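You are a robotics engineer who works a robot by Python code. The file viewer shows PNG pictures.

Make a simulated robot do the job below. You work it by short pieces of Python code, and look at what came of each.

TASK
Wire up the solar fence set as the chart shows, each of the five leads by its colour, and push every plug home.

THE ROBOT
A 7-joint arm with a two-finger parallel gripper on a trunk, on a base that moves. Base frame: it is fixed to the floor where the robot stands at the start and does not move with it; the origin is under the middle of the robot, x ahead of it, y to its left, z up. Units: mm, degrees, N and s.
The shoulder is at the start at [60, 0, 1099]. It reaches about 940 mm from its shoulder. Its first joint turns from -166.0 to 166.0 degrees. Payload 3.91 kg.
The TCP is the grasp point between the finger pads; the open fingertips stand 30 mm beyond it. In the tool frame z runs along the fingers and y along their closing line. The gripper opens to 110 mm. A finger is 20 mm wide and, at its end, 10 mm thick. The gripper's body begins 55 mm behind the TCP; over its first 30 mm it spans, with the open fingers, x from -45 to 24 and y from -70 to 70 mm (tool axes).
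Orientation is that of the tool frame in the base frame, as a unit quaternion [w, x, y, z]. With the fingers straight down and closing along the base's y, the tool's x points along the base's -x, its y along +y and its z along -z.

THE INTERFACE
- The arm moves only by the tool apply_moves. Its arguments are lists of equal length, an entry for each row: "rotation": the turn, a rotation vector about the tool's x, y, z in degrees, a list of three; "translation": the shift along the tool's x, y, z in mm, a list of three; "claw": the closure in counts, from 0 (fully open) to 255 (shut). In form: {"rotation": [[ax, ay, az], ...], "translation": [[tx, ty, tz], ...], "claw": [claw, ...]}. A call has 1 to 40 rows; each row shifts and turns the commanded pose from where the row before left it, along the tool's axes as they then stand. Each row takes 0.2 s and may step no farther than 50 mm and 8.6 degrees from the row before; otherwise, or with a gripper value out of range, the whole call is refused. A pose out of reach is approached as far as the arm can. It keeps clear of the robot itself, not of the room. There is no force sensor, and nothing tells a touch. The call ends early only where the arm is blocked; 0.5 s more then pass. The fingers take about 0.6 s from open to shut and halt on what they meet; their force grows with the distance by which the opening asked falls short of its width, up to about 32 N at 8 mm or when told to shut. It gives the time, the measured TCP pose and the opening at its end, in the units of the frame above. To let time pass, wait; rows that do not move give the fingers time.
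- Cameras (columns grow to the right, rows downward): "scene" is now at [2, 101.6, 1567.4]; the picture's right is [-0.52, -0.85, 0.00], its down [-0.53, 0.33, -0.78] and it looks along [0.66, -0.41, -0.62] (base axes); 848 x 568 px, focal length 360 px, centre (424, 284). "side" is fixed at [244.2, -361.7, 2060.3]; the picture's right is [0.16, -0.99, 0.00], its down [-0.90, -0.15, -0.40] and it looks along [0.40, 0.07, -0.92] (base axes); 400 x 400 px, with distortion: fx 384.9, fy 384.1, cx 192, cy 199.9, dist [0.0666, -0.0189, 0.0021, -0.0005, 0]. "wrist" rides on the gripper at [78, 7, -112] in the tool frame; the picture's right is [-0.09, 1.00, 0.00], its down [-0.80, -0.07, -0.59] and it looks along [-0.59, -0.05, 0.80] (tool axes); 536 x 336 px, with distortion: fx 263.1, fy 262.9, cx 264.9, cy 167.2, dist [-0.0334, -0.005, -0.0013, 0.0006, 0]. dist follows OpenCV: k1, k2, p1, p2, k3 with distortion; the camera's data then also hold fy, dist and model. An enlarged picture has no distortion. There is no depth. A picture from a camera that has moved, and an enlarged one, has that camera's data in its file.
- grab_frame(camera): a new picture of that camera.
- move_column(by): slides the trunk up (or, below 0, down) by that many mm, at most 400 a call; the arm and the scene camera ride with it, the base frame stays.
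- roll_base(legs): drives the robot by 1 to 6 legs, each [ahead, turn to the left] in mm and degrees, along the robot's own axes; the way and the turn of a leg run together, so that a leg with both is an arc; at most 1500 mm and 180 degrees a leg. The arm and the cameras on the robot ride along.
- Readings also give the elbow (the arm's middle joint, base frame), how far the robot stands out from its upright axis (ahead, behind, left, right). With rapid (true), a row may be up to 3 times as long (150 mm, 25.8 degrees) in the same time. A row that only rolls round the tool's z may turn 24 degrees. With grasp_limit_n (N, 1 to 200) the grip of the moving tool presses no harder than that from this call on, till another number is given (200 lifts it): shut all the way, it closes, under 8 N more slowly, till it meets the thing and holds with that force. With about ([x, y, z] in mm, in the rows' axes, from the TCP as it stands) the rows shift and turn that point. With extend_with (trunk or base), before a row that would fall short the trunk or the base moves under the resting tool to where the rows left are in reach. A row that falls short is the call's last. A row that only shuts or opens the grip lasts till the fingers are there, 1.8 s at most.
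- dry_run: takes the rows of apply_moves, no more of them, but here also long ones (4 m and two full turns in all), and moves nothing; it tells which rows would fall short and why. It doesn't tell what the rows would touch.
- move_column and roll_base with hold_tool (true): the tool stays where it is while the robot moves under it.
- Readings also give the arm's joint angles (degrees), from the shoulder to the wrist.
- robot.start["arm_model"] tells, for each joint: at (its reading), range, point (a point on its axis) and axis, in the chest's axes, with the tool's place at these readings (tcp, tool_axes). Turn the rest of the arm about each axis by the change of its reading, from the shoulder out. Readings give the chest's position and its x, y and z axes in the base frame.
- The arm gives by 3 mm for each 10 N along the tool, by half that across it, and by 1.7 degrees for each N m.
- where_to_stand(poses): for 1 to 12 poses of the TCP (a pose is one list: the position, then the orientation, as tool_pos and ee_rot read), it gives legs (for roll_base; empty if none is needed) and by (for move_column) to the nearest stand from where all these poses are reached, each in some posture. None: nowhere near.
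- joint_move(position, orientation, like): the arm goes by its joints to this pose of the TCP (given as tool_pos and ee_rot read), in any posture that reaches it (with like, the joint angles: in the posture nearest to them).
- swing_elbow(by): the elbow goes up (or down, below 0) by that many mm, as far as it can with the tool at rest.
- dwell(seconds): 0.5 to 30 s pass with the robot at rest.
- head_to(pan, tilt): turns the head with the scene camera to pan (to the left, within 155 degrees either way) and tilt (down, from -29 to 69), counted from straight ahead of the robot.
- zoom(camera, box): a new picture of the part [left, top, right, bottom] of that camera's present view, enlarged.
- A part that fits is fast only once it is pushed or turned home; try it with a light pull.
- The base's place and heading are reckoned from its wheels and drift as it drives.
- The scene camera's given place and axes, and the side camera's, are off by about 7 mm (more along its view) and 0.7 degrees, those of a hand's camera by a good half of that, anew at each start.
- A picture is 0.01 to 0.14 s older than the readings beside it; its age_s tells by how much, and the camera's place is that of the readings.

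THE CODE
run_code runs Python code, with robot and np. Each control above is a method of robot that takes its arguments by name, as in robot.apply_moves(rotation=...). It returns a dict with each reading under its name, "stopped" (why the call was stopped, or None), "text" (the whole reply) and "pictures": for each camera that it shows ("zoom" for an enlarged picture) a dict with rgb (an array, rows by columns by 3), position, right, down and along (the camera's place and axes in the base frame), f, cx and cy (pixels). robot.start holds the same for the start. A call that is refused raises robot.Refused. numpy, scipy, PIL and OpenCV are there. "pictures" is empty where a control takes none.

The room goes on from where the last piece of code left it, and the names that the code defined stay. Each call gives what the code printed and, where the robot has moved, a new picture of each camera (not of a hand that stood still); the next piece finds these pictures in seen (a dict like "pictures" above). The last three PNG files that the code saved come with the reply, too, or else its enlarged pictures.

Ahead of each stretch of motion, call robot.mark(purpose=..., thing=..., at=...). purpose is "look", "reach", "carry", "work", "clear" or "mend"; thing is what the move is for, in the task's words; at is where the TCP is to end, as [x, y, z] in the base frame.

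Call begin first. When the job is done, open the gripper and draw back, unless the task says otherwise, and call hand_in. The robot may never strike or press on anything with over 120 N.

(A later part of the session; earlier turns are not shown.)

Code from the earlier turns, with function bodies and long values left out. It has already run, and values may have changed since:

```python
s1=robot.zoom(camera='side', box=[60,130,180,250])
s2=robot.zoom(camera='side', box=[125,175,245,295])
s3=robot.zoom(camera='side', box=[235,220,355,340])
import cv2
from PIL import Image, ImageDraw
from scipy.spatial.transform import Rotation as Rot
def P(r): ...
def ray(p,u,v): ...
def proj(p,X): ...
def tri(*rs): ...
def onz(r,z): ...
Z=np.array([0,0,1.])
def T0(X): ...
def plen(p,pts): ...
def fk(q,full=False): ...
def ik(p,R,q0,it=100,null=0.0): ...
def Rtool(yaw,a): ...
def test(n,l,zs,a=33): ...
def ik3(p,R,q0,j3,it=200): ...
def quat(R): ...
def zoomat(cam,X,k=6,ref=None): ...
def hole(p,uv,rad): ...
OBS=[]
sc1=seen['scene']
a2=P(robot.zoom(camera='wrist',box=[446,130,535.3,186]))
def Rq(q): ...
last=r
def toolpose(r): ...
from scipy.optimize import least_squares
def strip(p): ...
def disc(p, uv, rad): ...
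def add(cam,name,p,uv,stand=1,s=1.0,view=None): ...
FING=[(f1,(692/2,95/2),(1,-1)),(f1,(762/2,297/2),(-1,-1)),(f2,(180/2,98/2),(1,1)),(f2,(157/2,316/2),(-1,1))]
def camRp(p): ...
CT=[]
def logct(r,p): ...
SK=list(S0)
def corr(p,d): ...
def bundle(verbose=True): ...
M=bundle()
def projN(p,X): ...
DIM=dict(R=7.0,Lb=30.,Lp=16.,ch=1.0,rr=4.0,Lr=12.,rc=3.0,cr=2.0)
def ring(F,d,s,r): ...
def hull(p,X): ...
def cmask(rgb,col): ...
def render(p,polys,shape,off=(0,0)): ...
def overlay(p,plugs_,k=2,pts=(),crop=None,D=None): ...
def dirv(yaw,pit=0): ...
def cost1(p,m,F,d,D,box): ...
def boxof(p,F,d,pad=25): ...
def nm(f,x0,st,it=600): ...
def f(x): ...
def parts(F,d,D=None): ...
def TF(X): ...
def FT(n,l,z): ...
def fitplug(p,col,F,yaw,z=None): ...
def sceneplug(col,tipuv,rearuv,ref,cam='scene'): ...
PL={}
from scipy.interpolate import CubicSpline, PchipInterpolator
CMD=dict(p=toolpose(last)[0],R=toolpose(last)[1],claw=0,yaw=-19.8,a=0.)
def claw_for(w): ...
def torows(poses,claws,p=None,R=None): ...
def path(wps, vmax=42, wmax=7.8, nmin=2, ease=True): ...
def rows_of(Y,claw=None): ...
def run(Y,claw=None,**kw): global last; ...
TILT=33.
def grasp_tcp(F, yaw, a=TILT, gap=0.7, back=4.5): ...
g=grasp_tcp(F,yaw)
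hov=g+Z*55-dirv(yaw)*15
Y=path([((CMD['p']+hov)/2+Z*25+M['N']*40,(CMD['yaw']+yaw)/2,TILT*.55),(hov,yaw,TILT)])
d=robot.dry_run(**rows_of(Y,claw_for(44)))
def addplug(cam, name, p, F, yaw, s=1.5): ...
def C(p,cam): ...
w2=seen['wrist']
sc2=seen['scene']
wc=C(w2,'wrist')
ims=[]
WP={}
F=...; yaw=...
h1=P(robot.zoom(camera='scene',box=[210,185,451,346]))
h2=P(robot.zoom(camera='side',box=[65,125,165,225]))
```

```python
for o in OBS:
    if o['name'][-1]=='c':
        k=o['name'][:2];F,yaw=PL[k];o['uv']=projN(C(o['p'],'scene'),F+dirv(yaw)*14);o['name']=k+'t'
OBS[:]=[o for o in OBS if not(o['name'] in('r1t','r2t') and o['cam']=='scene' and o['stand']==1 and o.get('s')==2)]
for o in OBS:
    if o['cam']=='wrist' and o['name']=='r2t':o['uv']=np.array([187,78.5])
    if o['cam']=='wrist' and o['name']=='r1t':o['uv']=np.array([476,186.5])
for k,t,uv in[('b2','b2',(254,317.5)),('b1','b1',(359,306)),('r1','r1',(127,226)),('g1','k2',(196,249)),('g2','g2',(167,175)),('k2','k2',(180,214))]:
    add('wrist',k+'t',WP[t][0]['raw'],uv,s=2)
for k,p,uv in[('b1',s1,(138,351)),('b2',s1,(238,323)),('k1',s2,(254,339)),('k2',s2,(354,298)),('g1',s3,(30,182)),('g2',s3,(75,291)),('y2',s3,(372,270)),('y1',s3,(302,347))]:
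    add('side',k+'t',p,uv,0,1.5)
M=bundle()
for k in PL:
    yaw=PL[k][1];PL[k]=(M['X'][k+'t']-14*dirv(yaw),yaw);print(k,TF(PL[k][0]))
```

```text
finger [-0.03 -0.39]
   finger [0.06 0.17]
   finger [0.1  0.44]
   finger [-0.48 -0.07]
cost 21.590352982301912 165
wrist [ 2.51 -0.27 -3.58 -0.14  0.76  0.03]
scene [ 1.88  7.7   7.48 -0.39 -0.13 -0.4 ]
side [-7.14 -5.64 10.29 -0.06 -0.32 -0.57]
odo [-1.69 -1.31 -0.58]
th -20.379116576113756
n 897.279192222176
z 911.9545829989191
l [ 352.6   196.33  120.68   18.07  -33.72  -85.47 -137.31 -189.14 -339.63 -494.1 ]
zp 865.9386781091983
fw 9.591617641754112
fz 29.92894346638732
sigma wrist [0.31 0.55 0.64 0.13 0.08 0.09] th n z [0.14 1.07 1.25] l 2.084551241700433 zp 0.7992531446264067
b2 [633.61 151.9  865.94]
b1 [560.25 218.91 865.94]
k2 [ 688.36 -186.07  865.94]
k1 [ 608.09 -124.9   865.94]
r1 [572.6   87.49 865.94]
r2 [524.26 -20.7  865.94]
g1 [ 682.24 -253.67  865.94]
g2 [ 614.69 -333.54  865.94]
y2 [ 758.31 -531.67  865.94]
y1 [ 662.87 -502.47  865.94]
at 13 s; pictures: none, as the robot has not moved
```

```python
CT0=np.mean(CT,0);CT[:]=[CT0];CTL=[]
RCT=Rot.from_rotvec(np.radians(CT0[3:])).as_matrix()
def toolcam(p):
    R,c=camRp(P(p));Rt=R@RCT.T;return c-Rt@CT0[:3],Rt
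def C(p,cam):
    p=P(p);d=M[cam]
    if cam=='wrist': d=d+M['V'].get(tuple(p.get('raw',p)['position']),0)
    raw=p.get('raw') or strip(p);q=corr(raw,d);q['raw']=raw
    if 'rgb' in p:q['rgb']=p['rgb']
    return q
print({k:v for k,v in M['V'].items()})
print(TF(toolcam(w2)[0]),TF(toolpose(last)[0]),TF(CMD['p']))
def parts(F,d,D=None):
    D=D or DIM;R=D['R']
    body=np.vstack([ring(F,d,0,R-D['ch']),ring(F,d,-D['ch']*1.3,R),ring(F,d,-D['Lb']+D['cr'],R),ring(F,d,-D['Lb'],R-1.1)])
    rel=np.vstack([ring(F,d,-D['Lb'],D['rr']),ring(F,d,-D['Lb']-D['Lr'],D['rc'])])
    pin=np.vstack([ring(F,d,0,1.5),ring(F,d,D['Lp']-2,1.5),ring(F,d,D['Lp'],.7)])
    return body,rel,pin
DIM.update(R=6.2,Lb=30.,Lp=14.,ch=0.8,rr=3.9,Lr=10.,rc=2.6,cr=3.0)
ims=[]
for k in['b2','b1','r1']:
    p=C(WP[k][0],'wrist');ims.append(overlay(p,[(PL[k][0],dirv(PL[k][1]))],2,crop=(PL[k][0]-dirv(PL[k][1])*14,330)))
ims.append(overlay(C(a2,'wrist'),[(PL['r2'][0],dirv(PL['r2'][1]))],3,crop=(PL['r2'][0]-dirv(PL['r2'][1])*14,330)))
Image.fromarray(np.vstack([np.hstack(ims[:2]),np.hstack(ims[2:])])).save('ov.png')
```

```text
{(np.float64(126.8), np.float64(-429.0), np.float64(1221.8)): array([ 0.03, -0.12, -0.02,  0.03,  0.01, -0.03]), (np.float64(807.4), np.float64(-12.3), np.float64(993.2)): array([ 0.12,  0.06, -0.08, -0.03,  0.01,  0.03])}
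[670.78 182.08 942.57] [672.14 182.16 942.9 ] [667.95 182.76 944.22]
at 13 s; pictures: ov.png
```

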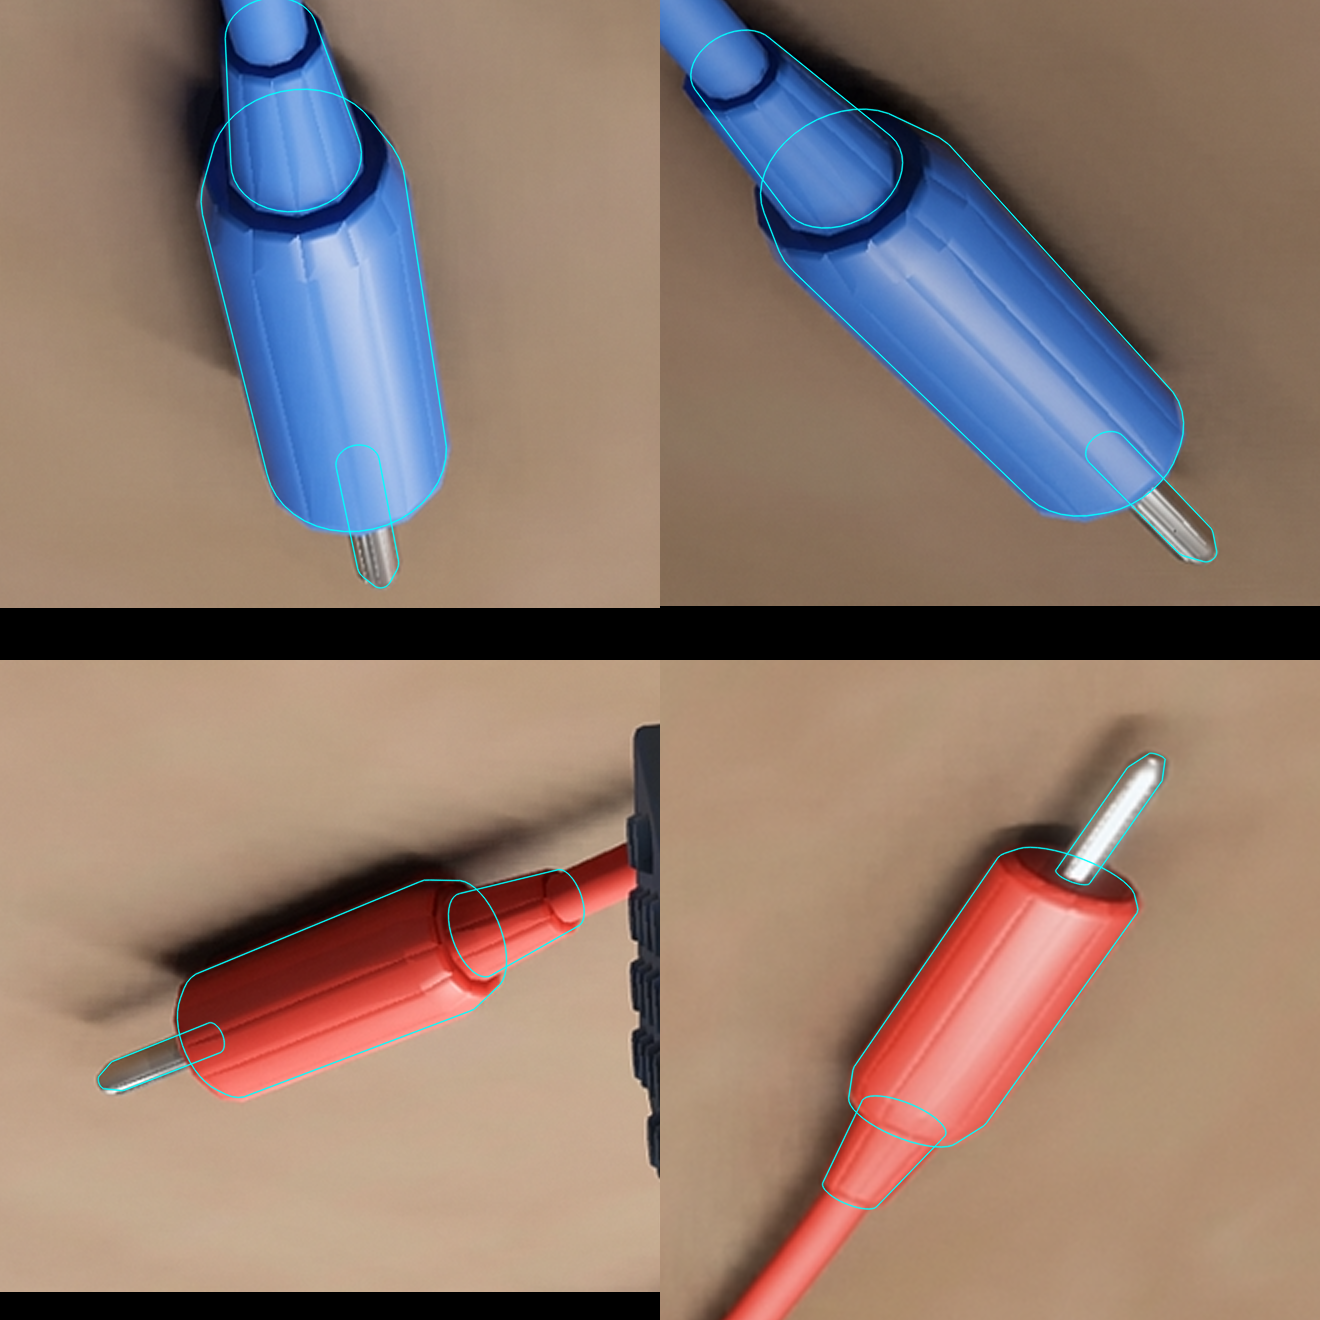

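```python
DIM['R']=6.25
def grasp_tcp(F,yaw,a=TILT,gap=0.7,back=4.5):
    s,c=np.sin(np.radians(a)),np.cos(np.radians(a));fw=9.6
    p=F-dirv(yaw)*(fw*c+30*s+back);p[2]=F[2]-6.1+gap+fw*s+30*c;return p
def sync(r,wp=None,k=1.0):
    wp=wp or P(robot.grab_frame(camera='wrist'))
    pc,Rc=toolcam(wp);pt,Rt=toolpose(r);CTL.append(np.r_[Rt.T@(pc-pt),np.degrees(Rot.from_matrix(Rt.T@Rc).as_rotvec())])
    CMD['p']=CMD['p']+k*((pc+pt)/2-CMD['p'])
sync(last,w2)
F,yaw=PL['b2'];g=grasp_tcp(F,yaw)
Y=path([(g+Z*4,yaw,TILT)],vmax=22);print(len(Y))
d=robot.dry_run(**rows_of(Y,claw_for(28)));print(d['text'])
if d.get('every row is in reach') is not None and 'every row' in d['text']:
    r=run(Y,claw_for(28))
    w3=P(robot.grab_frame(camera='wrist'));print(TF(toolcam(w3)[0]-CMD['p']))
    p=C(zoomat('wrist',F-dirv(yaw)*14,5,C(w3,'wrist')),'wrist')
    Image.fromarray(overlay(p,[(F,dirv(yaw))],2)).save('ov.png')
```

```text
4
every row is in reach
t 13.8 stopped None | off(n,l,z) [-1.86 -0.55  0.37] rot [ 0.01  0.11 -0.22] | w 28.4 | q [-28.0, 42.5, 8.6, 82.5, -11.7, 88.3, 172.8] chest z 978.5
[-1.29  1.04  0.28]
at 14 s; pictures: scene, wrist, side, ov.png
```

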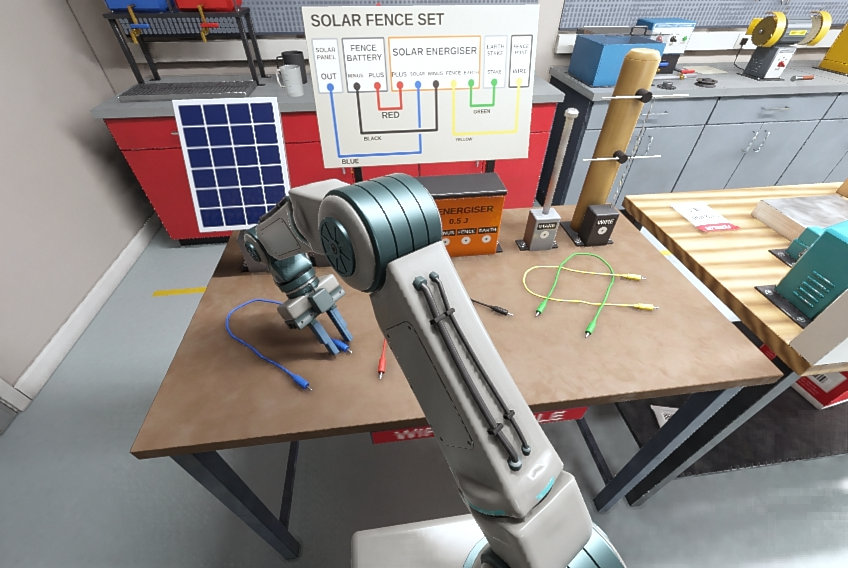

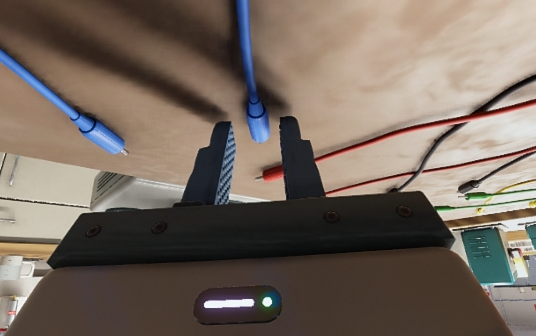

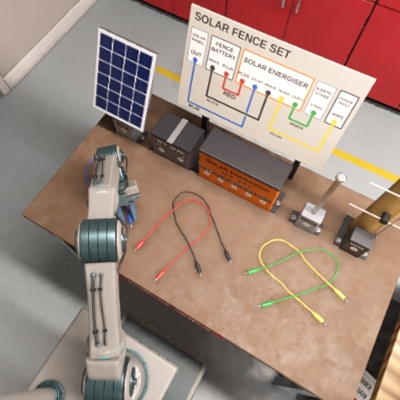

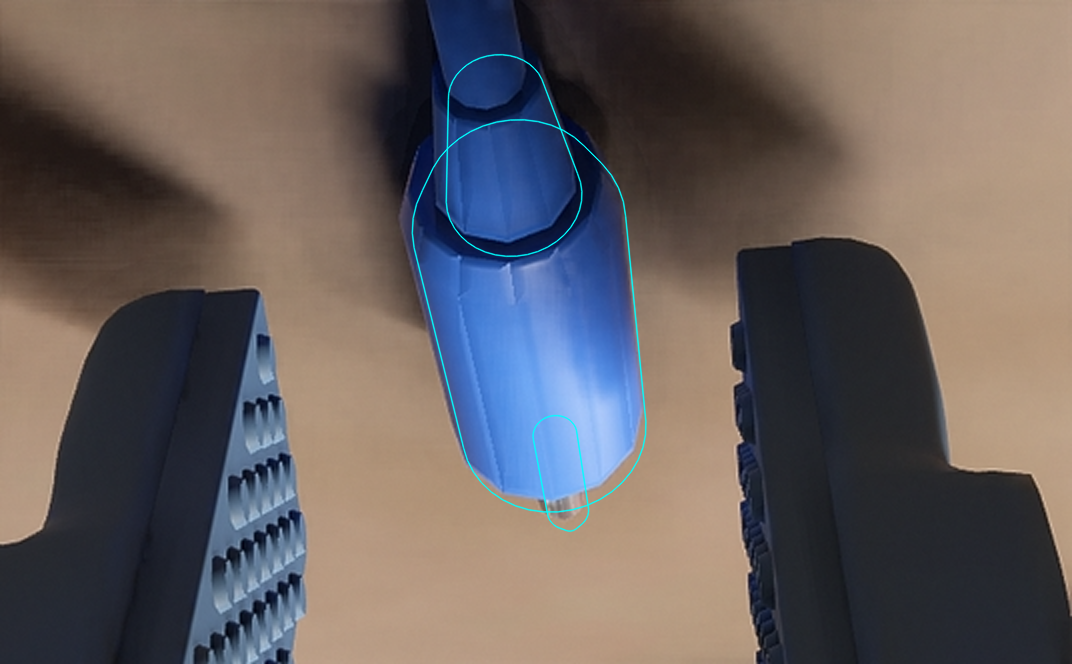

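```python
wc=C(w3,'wrist');WP={'b2':p};ims=[]
for k in ['b1','r1','k2','g1']:
    F_,y_=PL[k];q=C(zoomat('wrist',F_-dirv(y_)*14,6,wc),'wrist');WP[k]=q;ims.append(overlay(q,[],1,pts=[M['X'][k+'t']]));print(k,projN(q,M['X'][k+'t']))
Image.fromarray(np.vstack([np.hstack(ims[i:i+2]) for i in(0,2)])).save('ov.png')
```

```text
b1 [411.13 265.07]
r1 [134.79 204.1 ]
k2 [196.77 191.61]
g1 [159.23 169.75]
at 14 s; pictures: ov.png
```

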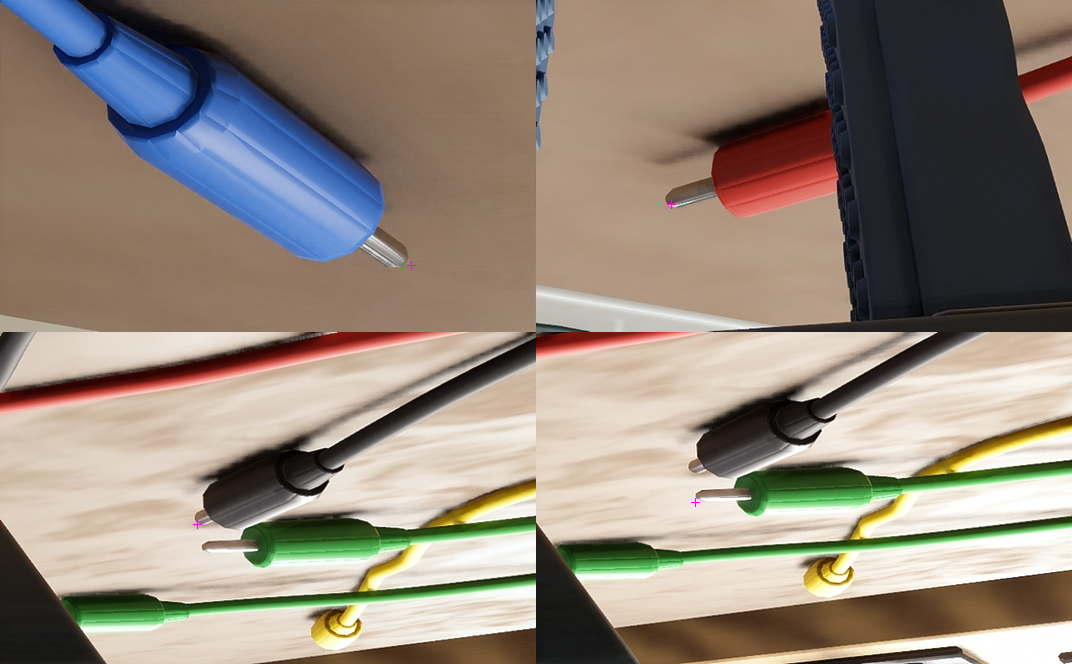

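```python
for k,uv in[('b2',(281,256)),('b1',(404,260)),('r1',(132,199)),('k2',(197,186)),('g1',(160.5,164.5))]:
    add('wrist',k+'t',WP[k]['raw'],uv,s=1.5)
import inspect
VS=np.array([.55,.55,.55,.1,.1,.1])
def bundle(verbose=True):
    names=sorted({o['name'] for o in OBS}-set(SK))
    views=sorted({tuple(o['p']['position']) for o in OBS if o['cam']=='wrist'})
    for o in OBS:
        if 'Rc' not in o: o['Rc'],o['c']=camRp(o['p']);o['key']=tuple(o['p']['position'])
    def unpack(x):
        M=dict(wrist=x[0:6],scene=x[6:12],side=x[12:18],odo=x[18:21],th=x[21],n=x[22],z=x[23],l=x[24:34],zp=x[34],fw=x[35],fz=x[36])
        t=np.radians(M['th']);M['N']=np.array([np.cos(t),np.sin(t),0]);M['L']=np.array([-np.sin(t),np.cos(t),0])
        M['X']={k:M['N']*M['n']+M['L']*M['l'][i]+Z*M['z'] for i,k in enumerate(SK)}
        for i,k in enumerate(names): M['X'][k]=np.r_[x[37+2*i:39+2*i],M['zp']]
        j=37+2*len(names);M['V']={v:x[j+6*i:j+6*i+6] for i,v in enumerate(views)}
        return M
    def pr(p,R,c,d,Rd,X):
        v=Rd.T@(R.T@(X-c)-d[:3]);return np.array([p['cx']+p['f']*v[0]/v[2],p['cy']+p['f']*v[1]/v[2]])
    def res(x,show=False):
        M=unpack(x);r=[]
        Ro=Rot.from_rotvec([0,0,np.radians(M['odo'][2])]).as_matrix()
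        ds={c:M[c] for c in('scene','side','wrist')};ds.update({v:M['wrist']+M['V'][v] for v in views})
        Rs=dict(zip(ds,Rot.from_rotvec(np.radians(np.array(list(ds.values()))[:,3:])).as_matrix()))
        for o in OBS:
            X=M['X'][o['name']];k=o['key'] if o['cam']=='wrist' else o['cam']
            if o['stand']==0 and o['cam']=='scene': X=Ro@X+np.r_[M['odo'][:2],0]
            e=(pr(o['p'],o['Rc'],o['c'],ds[k],Rs[k],X)-o['uv'])/o.get('s',0.7);r+=list(e)
            if show and np.abs(e).max()>2.5: print('  ',o['cam'],o['stand'],o['name'],e)
        for p,uv,(sx,sy) in FING:
            r+=list((pr(p,RCT,CT0[:3],ds['wrist'],Rs['wrist'],np.array([sx*M['fw'],sy*55.3,M['fz']]))-uv)/1.5)
        r+=list(M['wrist']/[3,3,3,.4,.4,.4])+list(M['scene']/[5,5,8,.5,.5,.5])+list(M['side']/[10,10,12,.8,.8,.8])+list(M['odo']/[8,8,1])+[(M['fw']-10)/1,(M['fz']-30)/0.7]
        for v in M['V'].values(): r+=list(v/VS)
        return np.array(r)
    x0=np.r_[M['wrist'],M['scene'],M['side'],M['odo'],M['th'],M['n'],M['z'],M['l'],M['zp'],M['fw'],M['fz']]
    for k in names:
        o=[o for o in OBS if o['name']==k][0];x0=np.r_[x0,M['X'][k][:2] if k in M['X'] else onz(ray(o['p'],*o['uv']),866)[:2]]
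    for v in views: x0=np.r_[x0,M['V'].get(v,np.zeros(6))]
    s=least_squares(res,x0,x_scale='jac');M2=unpack(s.x);sg=np.sqrt(np.diag(np.linalg.inv(s.jac.T@s.jac)))
    if verbose:
        res(s.x,True);print('cost',round(s.cost,1),len(s.fun))
        print(*[f'{k} {np.round(M2[k],2)}' for k in('wrist','scene','th','n','z','l','zp','fw','fz')],sep=' | ')
        print('sigma wrist',sg[:6],'th n z',sg[21:24],'l',sg[28],'zp',sg[34])
    return M2
M=bundle();print(list(M['V'].values()))
def toolest(w):
    # tool pose from the corrected wrist view
    q=C(w,'wrist');R,c=camRp(q)
    Rc=RCT@Rot.from_rotvec(np.radians(M['wrist'][3:])).as_matrix();cc=CT0[:3]+RCT@M['wrist'][:3]
    Rt=R@Rc.T;return c-Rt@cc,Rt
F=M['X']['b2t']-14*dirv(yaw);g=grasp_tcp(F,yaw);te,Re=toolest(w3)
dl=g-te;print('to go along, across, z',dl@dirv(yaw),dl@dirv(yaw+90),dl[2],'rot',np.degrees(Rot.from_matrix(Re@CMD['R'].T).as_rotvec()))
Image.fromarray(overlay(C(WP['b2'],'wrist'),[(F,dirv(yaw))],2)).save('ov.png')
```

```text
cost 21.2 181
wrist [ 2.74 -0.4  -4.37 -0.21  0.69  0.05] | scene [ 1.32  7.8   6.67 -0.36 -0.12 -0.39] | th -20.4 | n 897.78 | z 912.21 | l [ 353.69  197.24  121.49   18.77  -33.08  -84.88 -136.78 -188.66 -339.32 -493.95] | zp 865.95 | fw 9.64 | fz 30.0
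sigma wrist [0.4  0.57 0.64 0.14 0.12 0.09] th n z [0.14 1.2  1.21] l 2.227280384734171 zp 0.7978328220934161
[array([ 0.09, -0.21, -0.07,  0.05,  0.05, -0.06]), array([ 0.28,  0.22,  0.31, -0.06,  0.  ,  0.05]), array([-0.02, -0.1 , -0.45,  0.  ,  0.02,  0.01])]
to go along, across, z -1.2084374786029575 1.2497870143415528 -4.506878217584472 rot [ 0.04  0.26 -0.1 ]
at 14 s; pictures: ov.png
```

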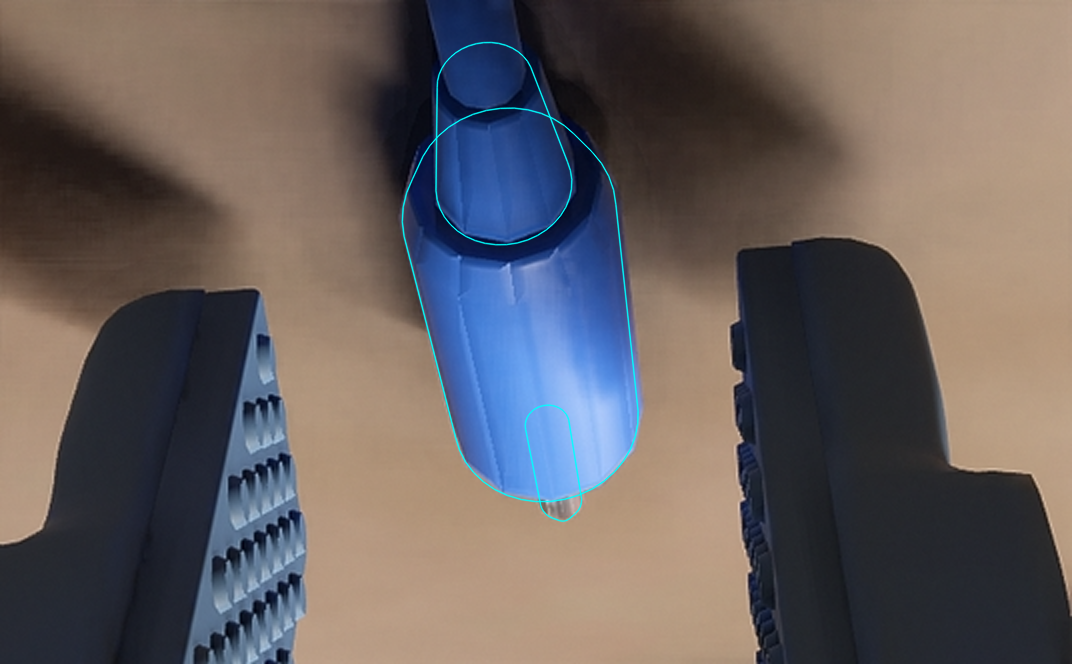

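```python
CMD['p']=te.copy()
Y=np.array([np.r_[te+dl*.7,yaw,TILT],np.r_[g,yaw,TILT],np.r_[g,yaw,TILT],np.r_[g,yaw,TILT]])
r=run(Y,[claw_for(22),claw_for(17),claw_for(11),255])
w4=P(robot.grab_frame(camera='wrist'));print(TF(toolcam(w4)[0]-CMD['p']))
p=C(zoomat('wrist',F-dirv(yaw)*14,5,C(w4,'wrist')),'wrist');pg=p
Image.fromarray(overlay(p,[(F,dirv(yaw))],2)).save('ov.png')
q=C(zoomat('scene',F-dirv(yaw)*14,6,C(sc2,'scene')),'scene');Image.fromarray(overlay(q,[(F,dirv(yaw))],3,crop=(F-dirv(yaw)*14,400))).save('ov2.png')
```

```text
t 15.3 stopped None | off(n,l,z) [ 0.3   0.74 -0.04] rot [ 0.01  0.11 -0.22] | w 11.1 | q [-30.3, 42.9, 5.0, 82.1, -9.9, 87.9, 171.2] chest z 978.6
[ 0.96 -0.5   0.66]
at 15 s; pictures: scene, wrist, side, ov.png, ov2.png
```

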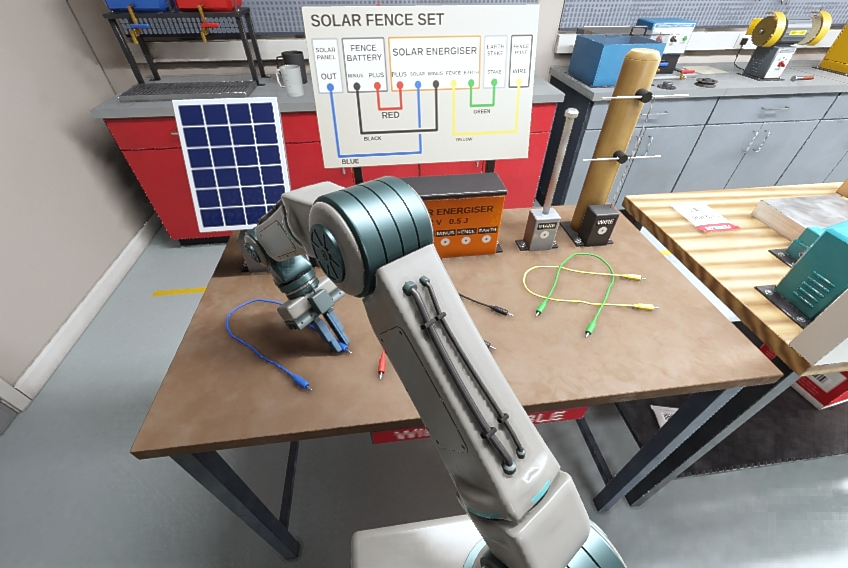

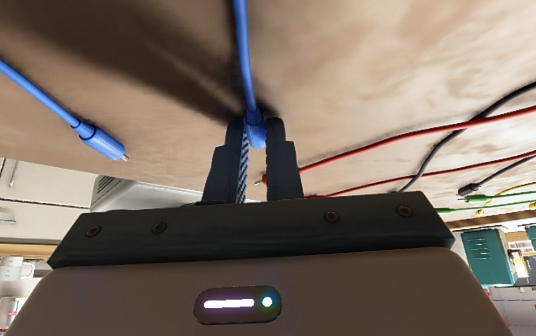

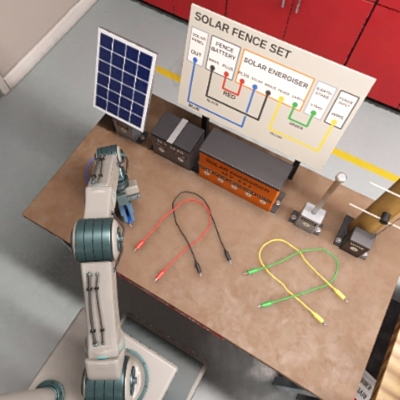

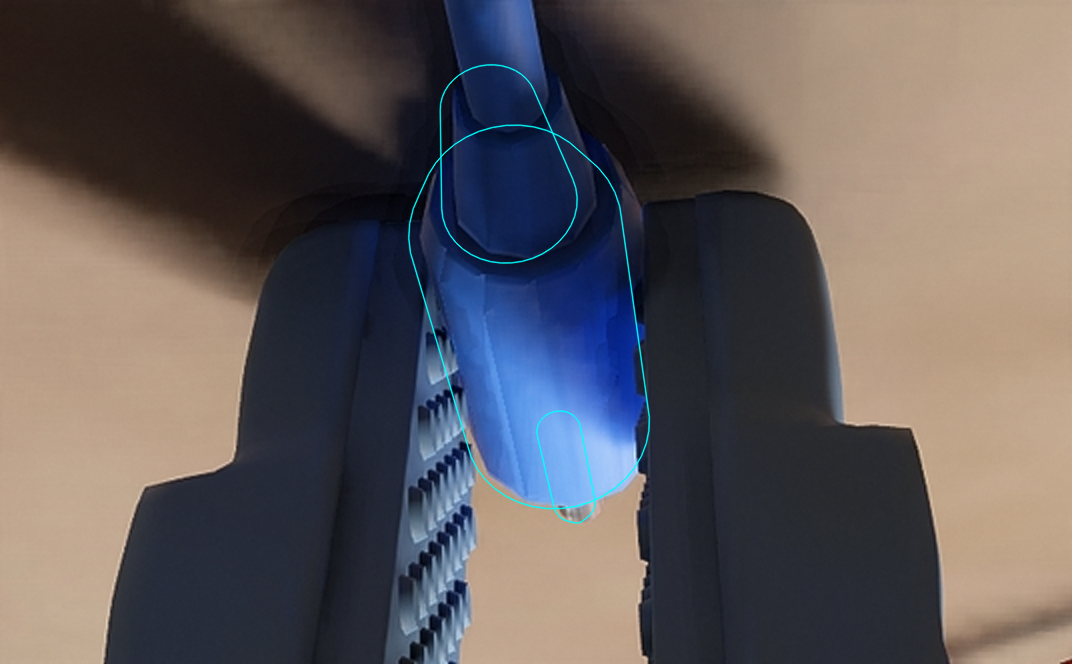

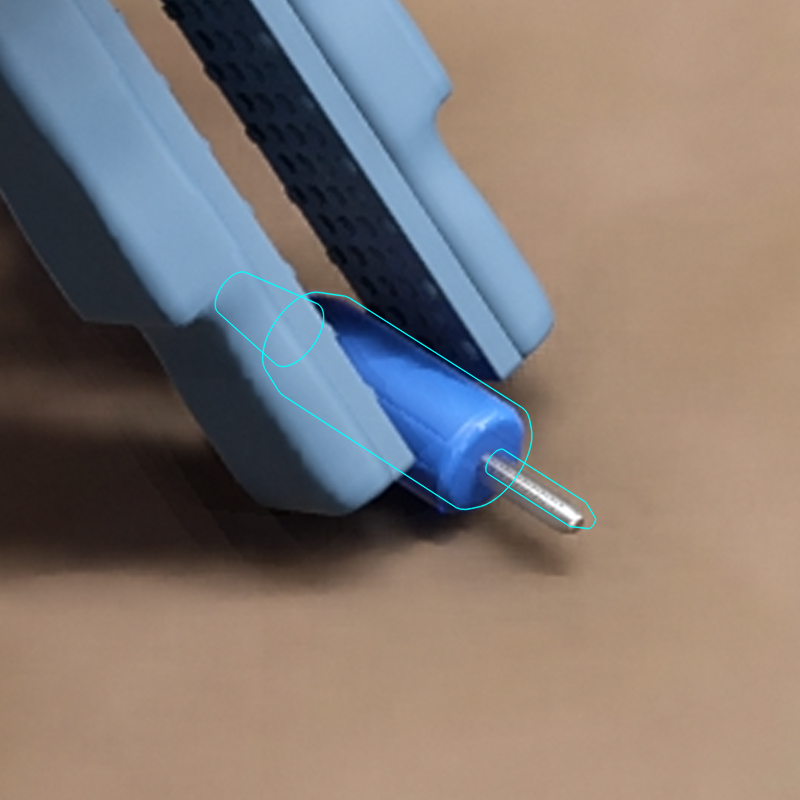

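```python
import itertools
def boxpts(xs,ys,zs): return np.array(list(itertools.product(xs,ys,zs)),float)
HAND=dict(fing=boxpts([-10,10],[-28,28],[30,-55]),motor=boxpts([-45,24],[-28,28],[-55,-115]),body=boxpts([-25,30],[-72,72],[-55,-125]),cam=boxpts([55,100],[-35,50],[-90,-135]),
  wrist=np.array([[52*np.cos(t),52*np.sin(t),z] for t in np.linspace(0,6.28,12) for z in(-130,-205,-260)]))
def clear(Y):
    out={}
    for k,Pt in HAND.items():
        X=np.vstack([y[:3]+Pt@Rtool(y[3],y[4]).T for y in Y]);out[k]=(round(M['n']-(X@M['N']).max()),round(X[:,2].min()-860))
    print('gap to fronts, over table:',out)
def tip_tool(a=TILT,fwd=42.4,dn=25.0):
    s,c=np.sin(np.radians(a)),np.cos(np.radians(a));return np.array([-fwd*c+dn*s,0,fwd*s+dn*c])
TIP=tip_tool()
def tcp_for(sock,gap,tip=None,yaw=None,a=TILT):
    tip=TIP if tip is None else tip;yaw=M['th'] if yaw is None else yaw
    return M['X'][sock]-M['N']*gap-Rtool(yaw,a)@tip
def carry_path(sock,gap=30,lift=60,mid=None):
    p0=CMD['p'];y0=CMD['yaw'];y1=M['th'];p1=tcp_for(sock,gap)
    up=p0+Z*22
    m=(p0*.5+p1*.5) if mid is None else mid
    m=np.r_[m[:2],p0[2]+lift]
    pre=p1-M['N']*25+Z*3
    return path([(up,y0+(y1-y0)*.03,TILT),(m,y0+(y1-y0)*.58,TILT),(pre,y0+(y1-y0)*.96,TILT),(p1,y1,TILT)],vmax=28,wmax=7.5)
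Y=carry_path('OUT');print(len(Y));clear(Y)
d=robot.dry_run(**rows_of(Y));print(d['text'])
if 'every row' in d['text']:
    robot.mark(purpose='carry',thing='blue lead, first plug, to the solar panel OUT',at=[float(v) for v in tcp_for('OUT',-14)])
    r=run(Y)
```

```text
20
gap to fronts, over table: {'fing': (48, 12), 'motor': (65, 75), 'body': (81, 72), 'cam': (104, 63), 'wrist': (101, 123)}
every row is in reach
t 19.8 stopped None | off(n,l,z) [ 1.03 -1.62 -0.91] rot [ 0.03  0.4  -0.17] | w 11.1 | q [-30.8, 48.9, 20.2, 65.1, -48.7, 51.6, 67.7] chest z 981.2
at 20 s; pictures: scene, wrist, side
```

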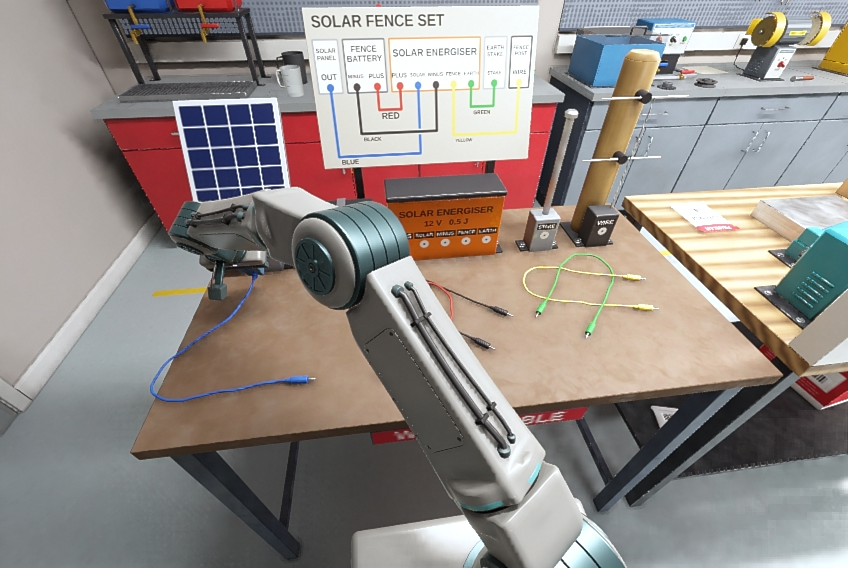

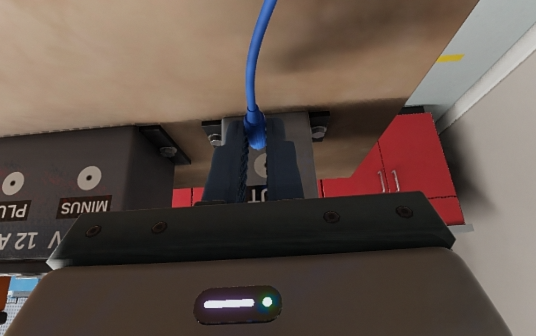

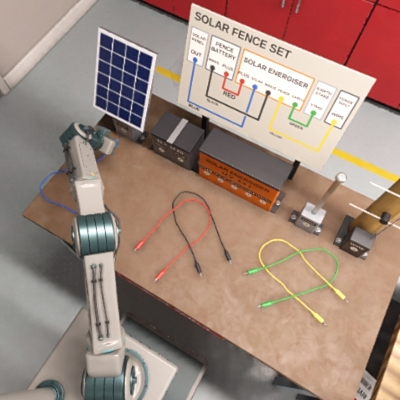

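```python
w5=seen['wrist'];wc=C(w5,'wrist');te,Re=toolest(w5);print(TF(te-CMD['p']))
tipw=te+Re@TIP;dW=Re@np.array([-np.cos(np.radians(TILT)),0,np.sin(np.radians(TILT))])
p=C(zoomat('wrist',tipw-dW*8,5,wc),'wrist');pA=p
Image.fromarray(overlay(p,[(tipw-14*dW,dW)],2,pts=[M['X']['OUT']])).save('ov.png')
ims=[];WS={}
for k in['BMIN','BPLUS']:
    q=C(zoomat('wrist',M['X'][k],6,wc),'wrist');WS[k]=q;ims.append(overlay(q,[],1,pts=[M['X'][k]]))
Image.fromarray(np.hstack(ims)).save('ov2.png')
q=C(zoomat('side',tipw,6,C(seen['side'],'side')),'side');i1=overlay(q,[(tipw-14*dW,dW)],2,pts=[M['X']['OUT']])
q=C(zoomat('scene',tipw,6,C(seen['scene'],'scene')),'scene');i2=overlay(q,[(tipw-14*dW,dW)],2,crop=(tipw,400))
Image.fromarray(np.hstack([i1,i2])).save('ov3.png')
```

```text
[ 0.02 -2.21  0.2 ]
at 20 s; pictures: ov.png, ov2.png, ov3.png
```

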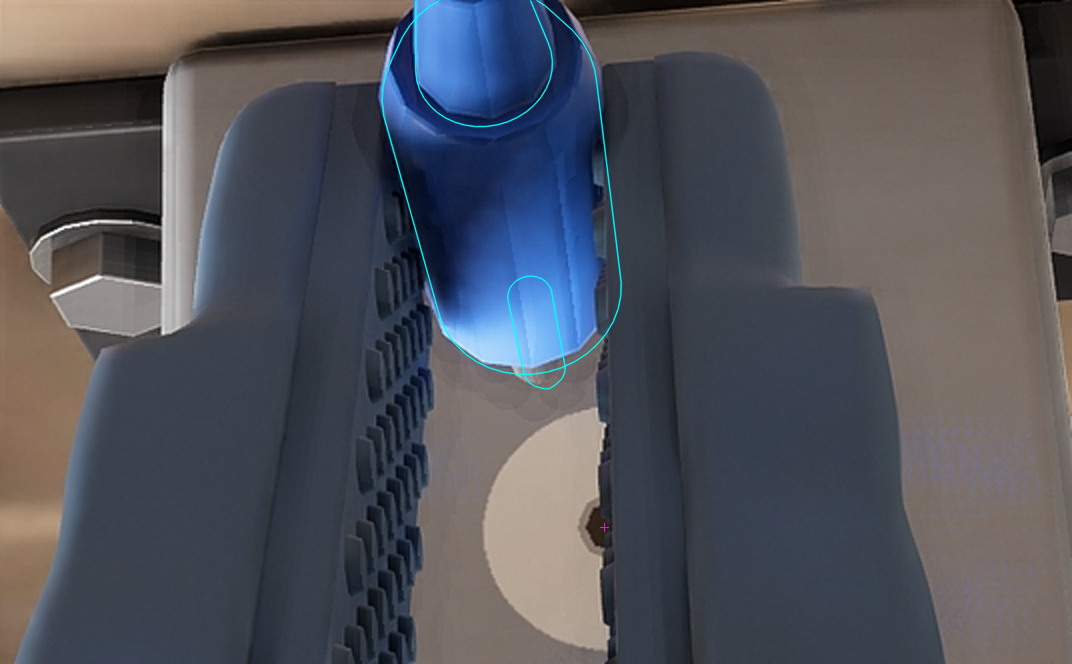

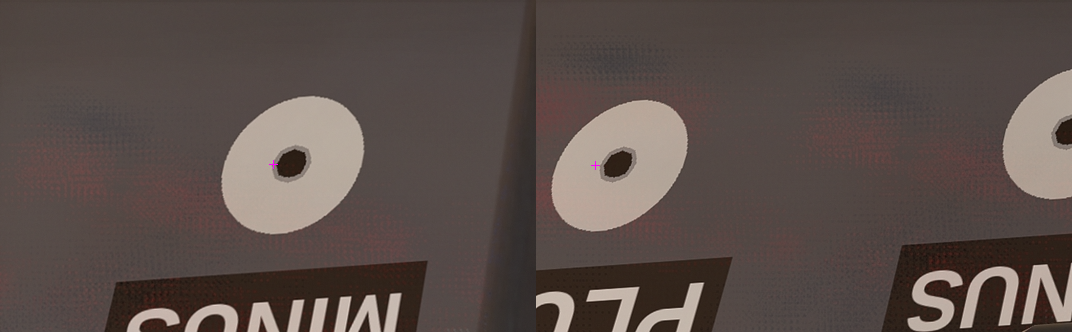

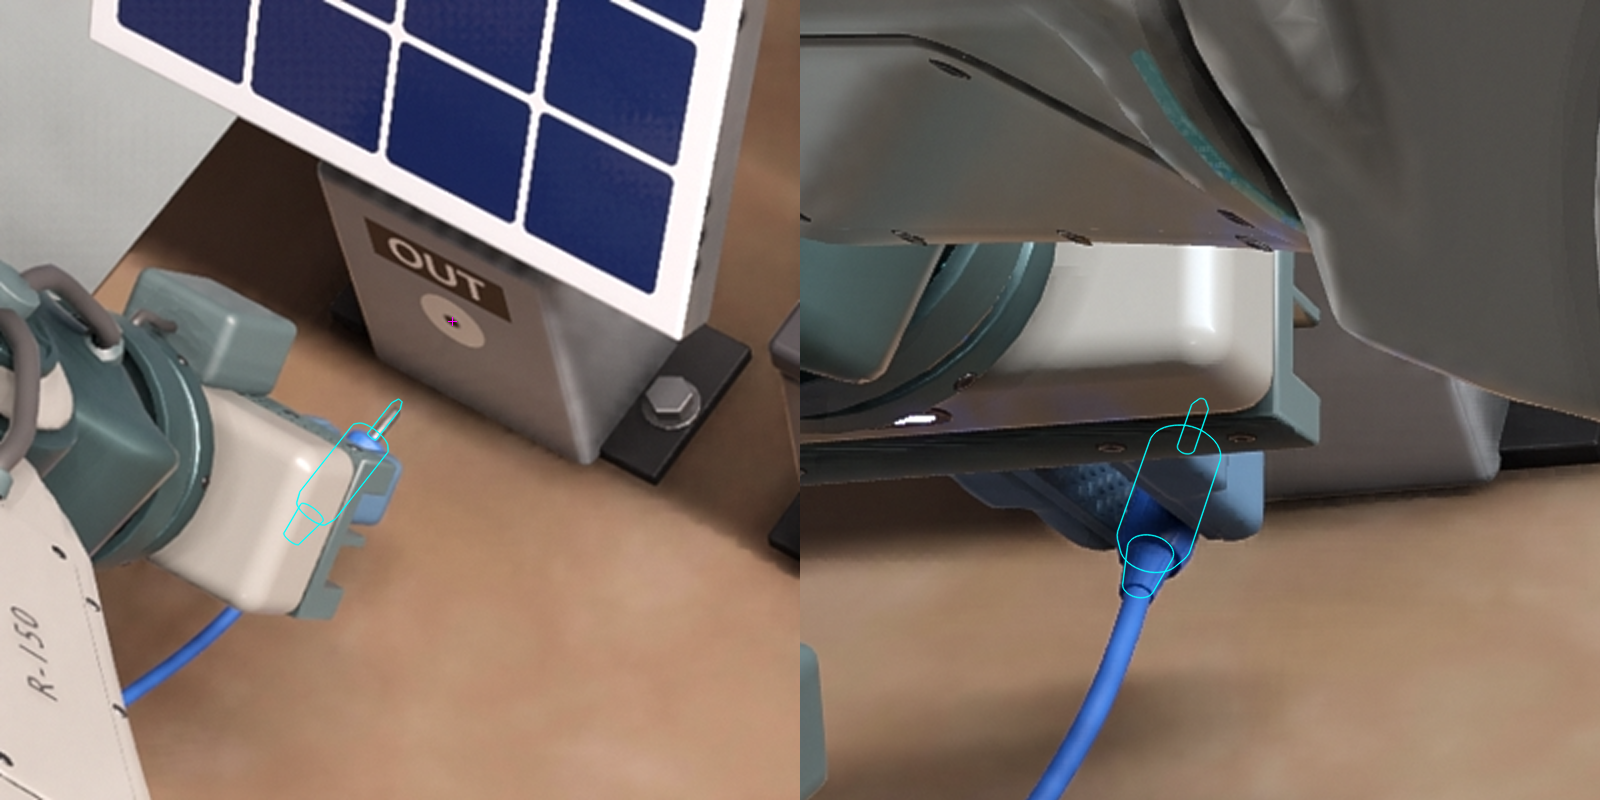

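```python
def darkc(p,uv,rad):
    g=cv2.GaussianBlur(p['rgb'].astype(np.float32).mean(2),(0,0),0.8);H,W=g.shape;yy,xx=np.mgrid[:H,:W];uv=np.array(uv,float)
    for _ in range(4):
        m=np.hypot(xx-uv[0],yy-uv[1])<rad
        lo,hi=np.percentile(g[m],3),np.percentile(g[m],85);w=np.clip((hi*.8+lo*.2-g)/(hi-lo)*4,0,1)*m
        uv=np.array([(w*xx).sum(),(w*yy).sum()])/w.sum()
    return uv
for k,uv in[('BMIN',(291.5,163.5)),('BPLUS',(82,164))]:
    u=darkc(WS[k],uv,35);print(u);add('wrist',k,WS[k]['raw'],u,s=1.0)
add('wrist','OUT',pA['raw'],(302.3,263.5),s=1.2)
M=bundle();print(list(M['V'].values()))
te,Re=toolest(w5);tipw=te+Re@TIP
print('hole - tip (n,l,z)',TF(M['X']['OUT']-tipw))
print('tool yaw',np.degrees(np.arctan2(-Re[0,1],Re[1,1]))-M['th'],'tilt',np.degrees(np.arcsin(-Re[2,0])),'roll',np.degrees(np.arcsin(Re[2,1])))
```

```text
[291.08 163.3 ]
[ 81.67 164.05]
cost 24.8 193
wrist [ 3.04  0.08 -5.06 -0.17  0.6   0.1 ] | scene [ 0.08  7.13  7.1  -0.36 -0.04 -0.33] | th -20.49 | n 899.3 | z 911.81 | l [ 355.02  198.64  122.74   19.91  -31.99  -83.85 -135.8  -187.75 -338.59 -493.44] | zp 866.23 | fw 9.66 | fz 29.43
sigma wrist [0.34 0.52 0.53 0.12 0.1  0.07] th n z [0.13 0.85 0.83] l 2.052907526912966 zp 0.6445276248965417
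[array([ 0.2 , -0.13, -0.13,  0.07,  0.06, -0.03]), array([ 0.05,  0.03, -0.56, -0.01, -0.05, -0.01]), array([ 0.52, -0.01,  0.27, -0.04,  0.04,  0.06]), array([ 0.2 , -0.28, -0.47,  0.02,  0.06,  0.03])]
hole - tip (n,l,z) [32.74  2.41 -0.56]
tool yaw -0.06539850243787626 tilt 32.61015567320538 roll -0.1927673197212643
at 20 s; pictures: none, as the robot has not moved
```

```python
def tipray(p,uv,w):
    te,Re=toolest(w);o,d=ray(C(p,'wrist'),*uv);return Re.T@(o-te),Re.T@d
def neartip(o,d,t0): return o+d*((t0-o)@d)
o,d=tipray(pA,(269,191.5),w5);print(TIP,neartip(o,d,TIP));TIP=neartip(o,d,TIP)
def step(dl,n=None,vmax=12):
    return path([(CMD['p']+dl,CMD['yaw'],CMD['a'])],vmax=vmax)
CMD['p']=te.copy()
dl=M['X']['OUT']-M['N']*4-(te+Re@TIP);print(TF(dl))
lat=dl-M['N']*(dl@M['N'])
Y=path([(CMD['p']+lat*.8+(dl-lat)*.5,M['th'],TILT),(CMD['p']+dl,M['th'],TILT)],vmax=12);print(len(Y))
r=run(Y)
def lookin(sock,others=(),side=True):
    global wN,pN,WS,qS
    wN=P(robot.grab_frame(camera='wrist'));wc=C(wN,'wrist');te,Re=toolest(wN);tipw=te+Re@TIP
    dW=Re@np.array([-np.cos(np.radians(TILT)),0,np.sin(np.radians(TILT))])
    print('tool-CMD',TF(te-CMD['p']),'hole - tip',TF(M['X'][sock]-tipw))
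    pN=C(zoomat('wrist',tipw-dW*12,6,wc),'wrist')
    a=overlay(pN,[],2,pts=[M['X'][sock],tipw]);b=overlay(pN,[(tipw-14*dW,dW)],2)
    im=np.hstack([a[:,236:836],b[:,236:836]]);print('px hole',projN(pN,M['X'][sock]),'px tip',projN(pN,tipw))
    Image.fromarray(im).save('ov.png');WS={}
    for k in others: WS[k]=C(zoomat('wrist',M['X'][k],6,wc),'wrist')
    if side:
        qS=C(zoomat('side',tipw,6,C(robot.grab_frame(camera='side'),'side')),'side');i1=overlay(qS,[],4,pts=[M['X'][sock],tipw],crop=(tipw,300))
        q=C(zoomat('scene',tipw,6,C(robot.grab_frame(camera='scene'),'scene')),'scene');i2=overlay(q,[],3,pts=[M['X'][sock],tipw],crop=(tipw,300))
        Image.fromarray(np.hstack([i1,i2])).save('ov3.png')
lookin('OUT',['BMIN','BPLUS'])
```

```text
[-21.94   0.    44.06] [-22.37  -0.59  43.74]
[28.55  3.   -1.06]
4
t 21.0 stopped None | off(n,l,z) [ 2.1   1.68 -0.7 ] rot [ 0.12  0.27 -0.04] | w 11.1 | q [-30.5, 53.5, 20.6, 56.5, -47.5, 54.1, 63.1] chest z 981.2
tool-CMD [-0.49  0.91 -1.62] hole - tip [ 4.47 -1.    1.6 ]
px hole [272.63 235.3 ] px tip [277.01 208.08]
at 21 s; pictures: scene, wrist, side, ov.png, ov3.png
```

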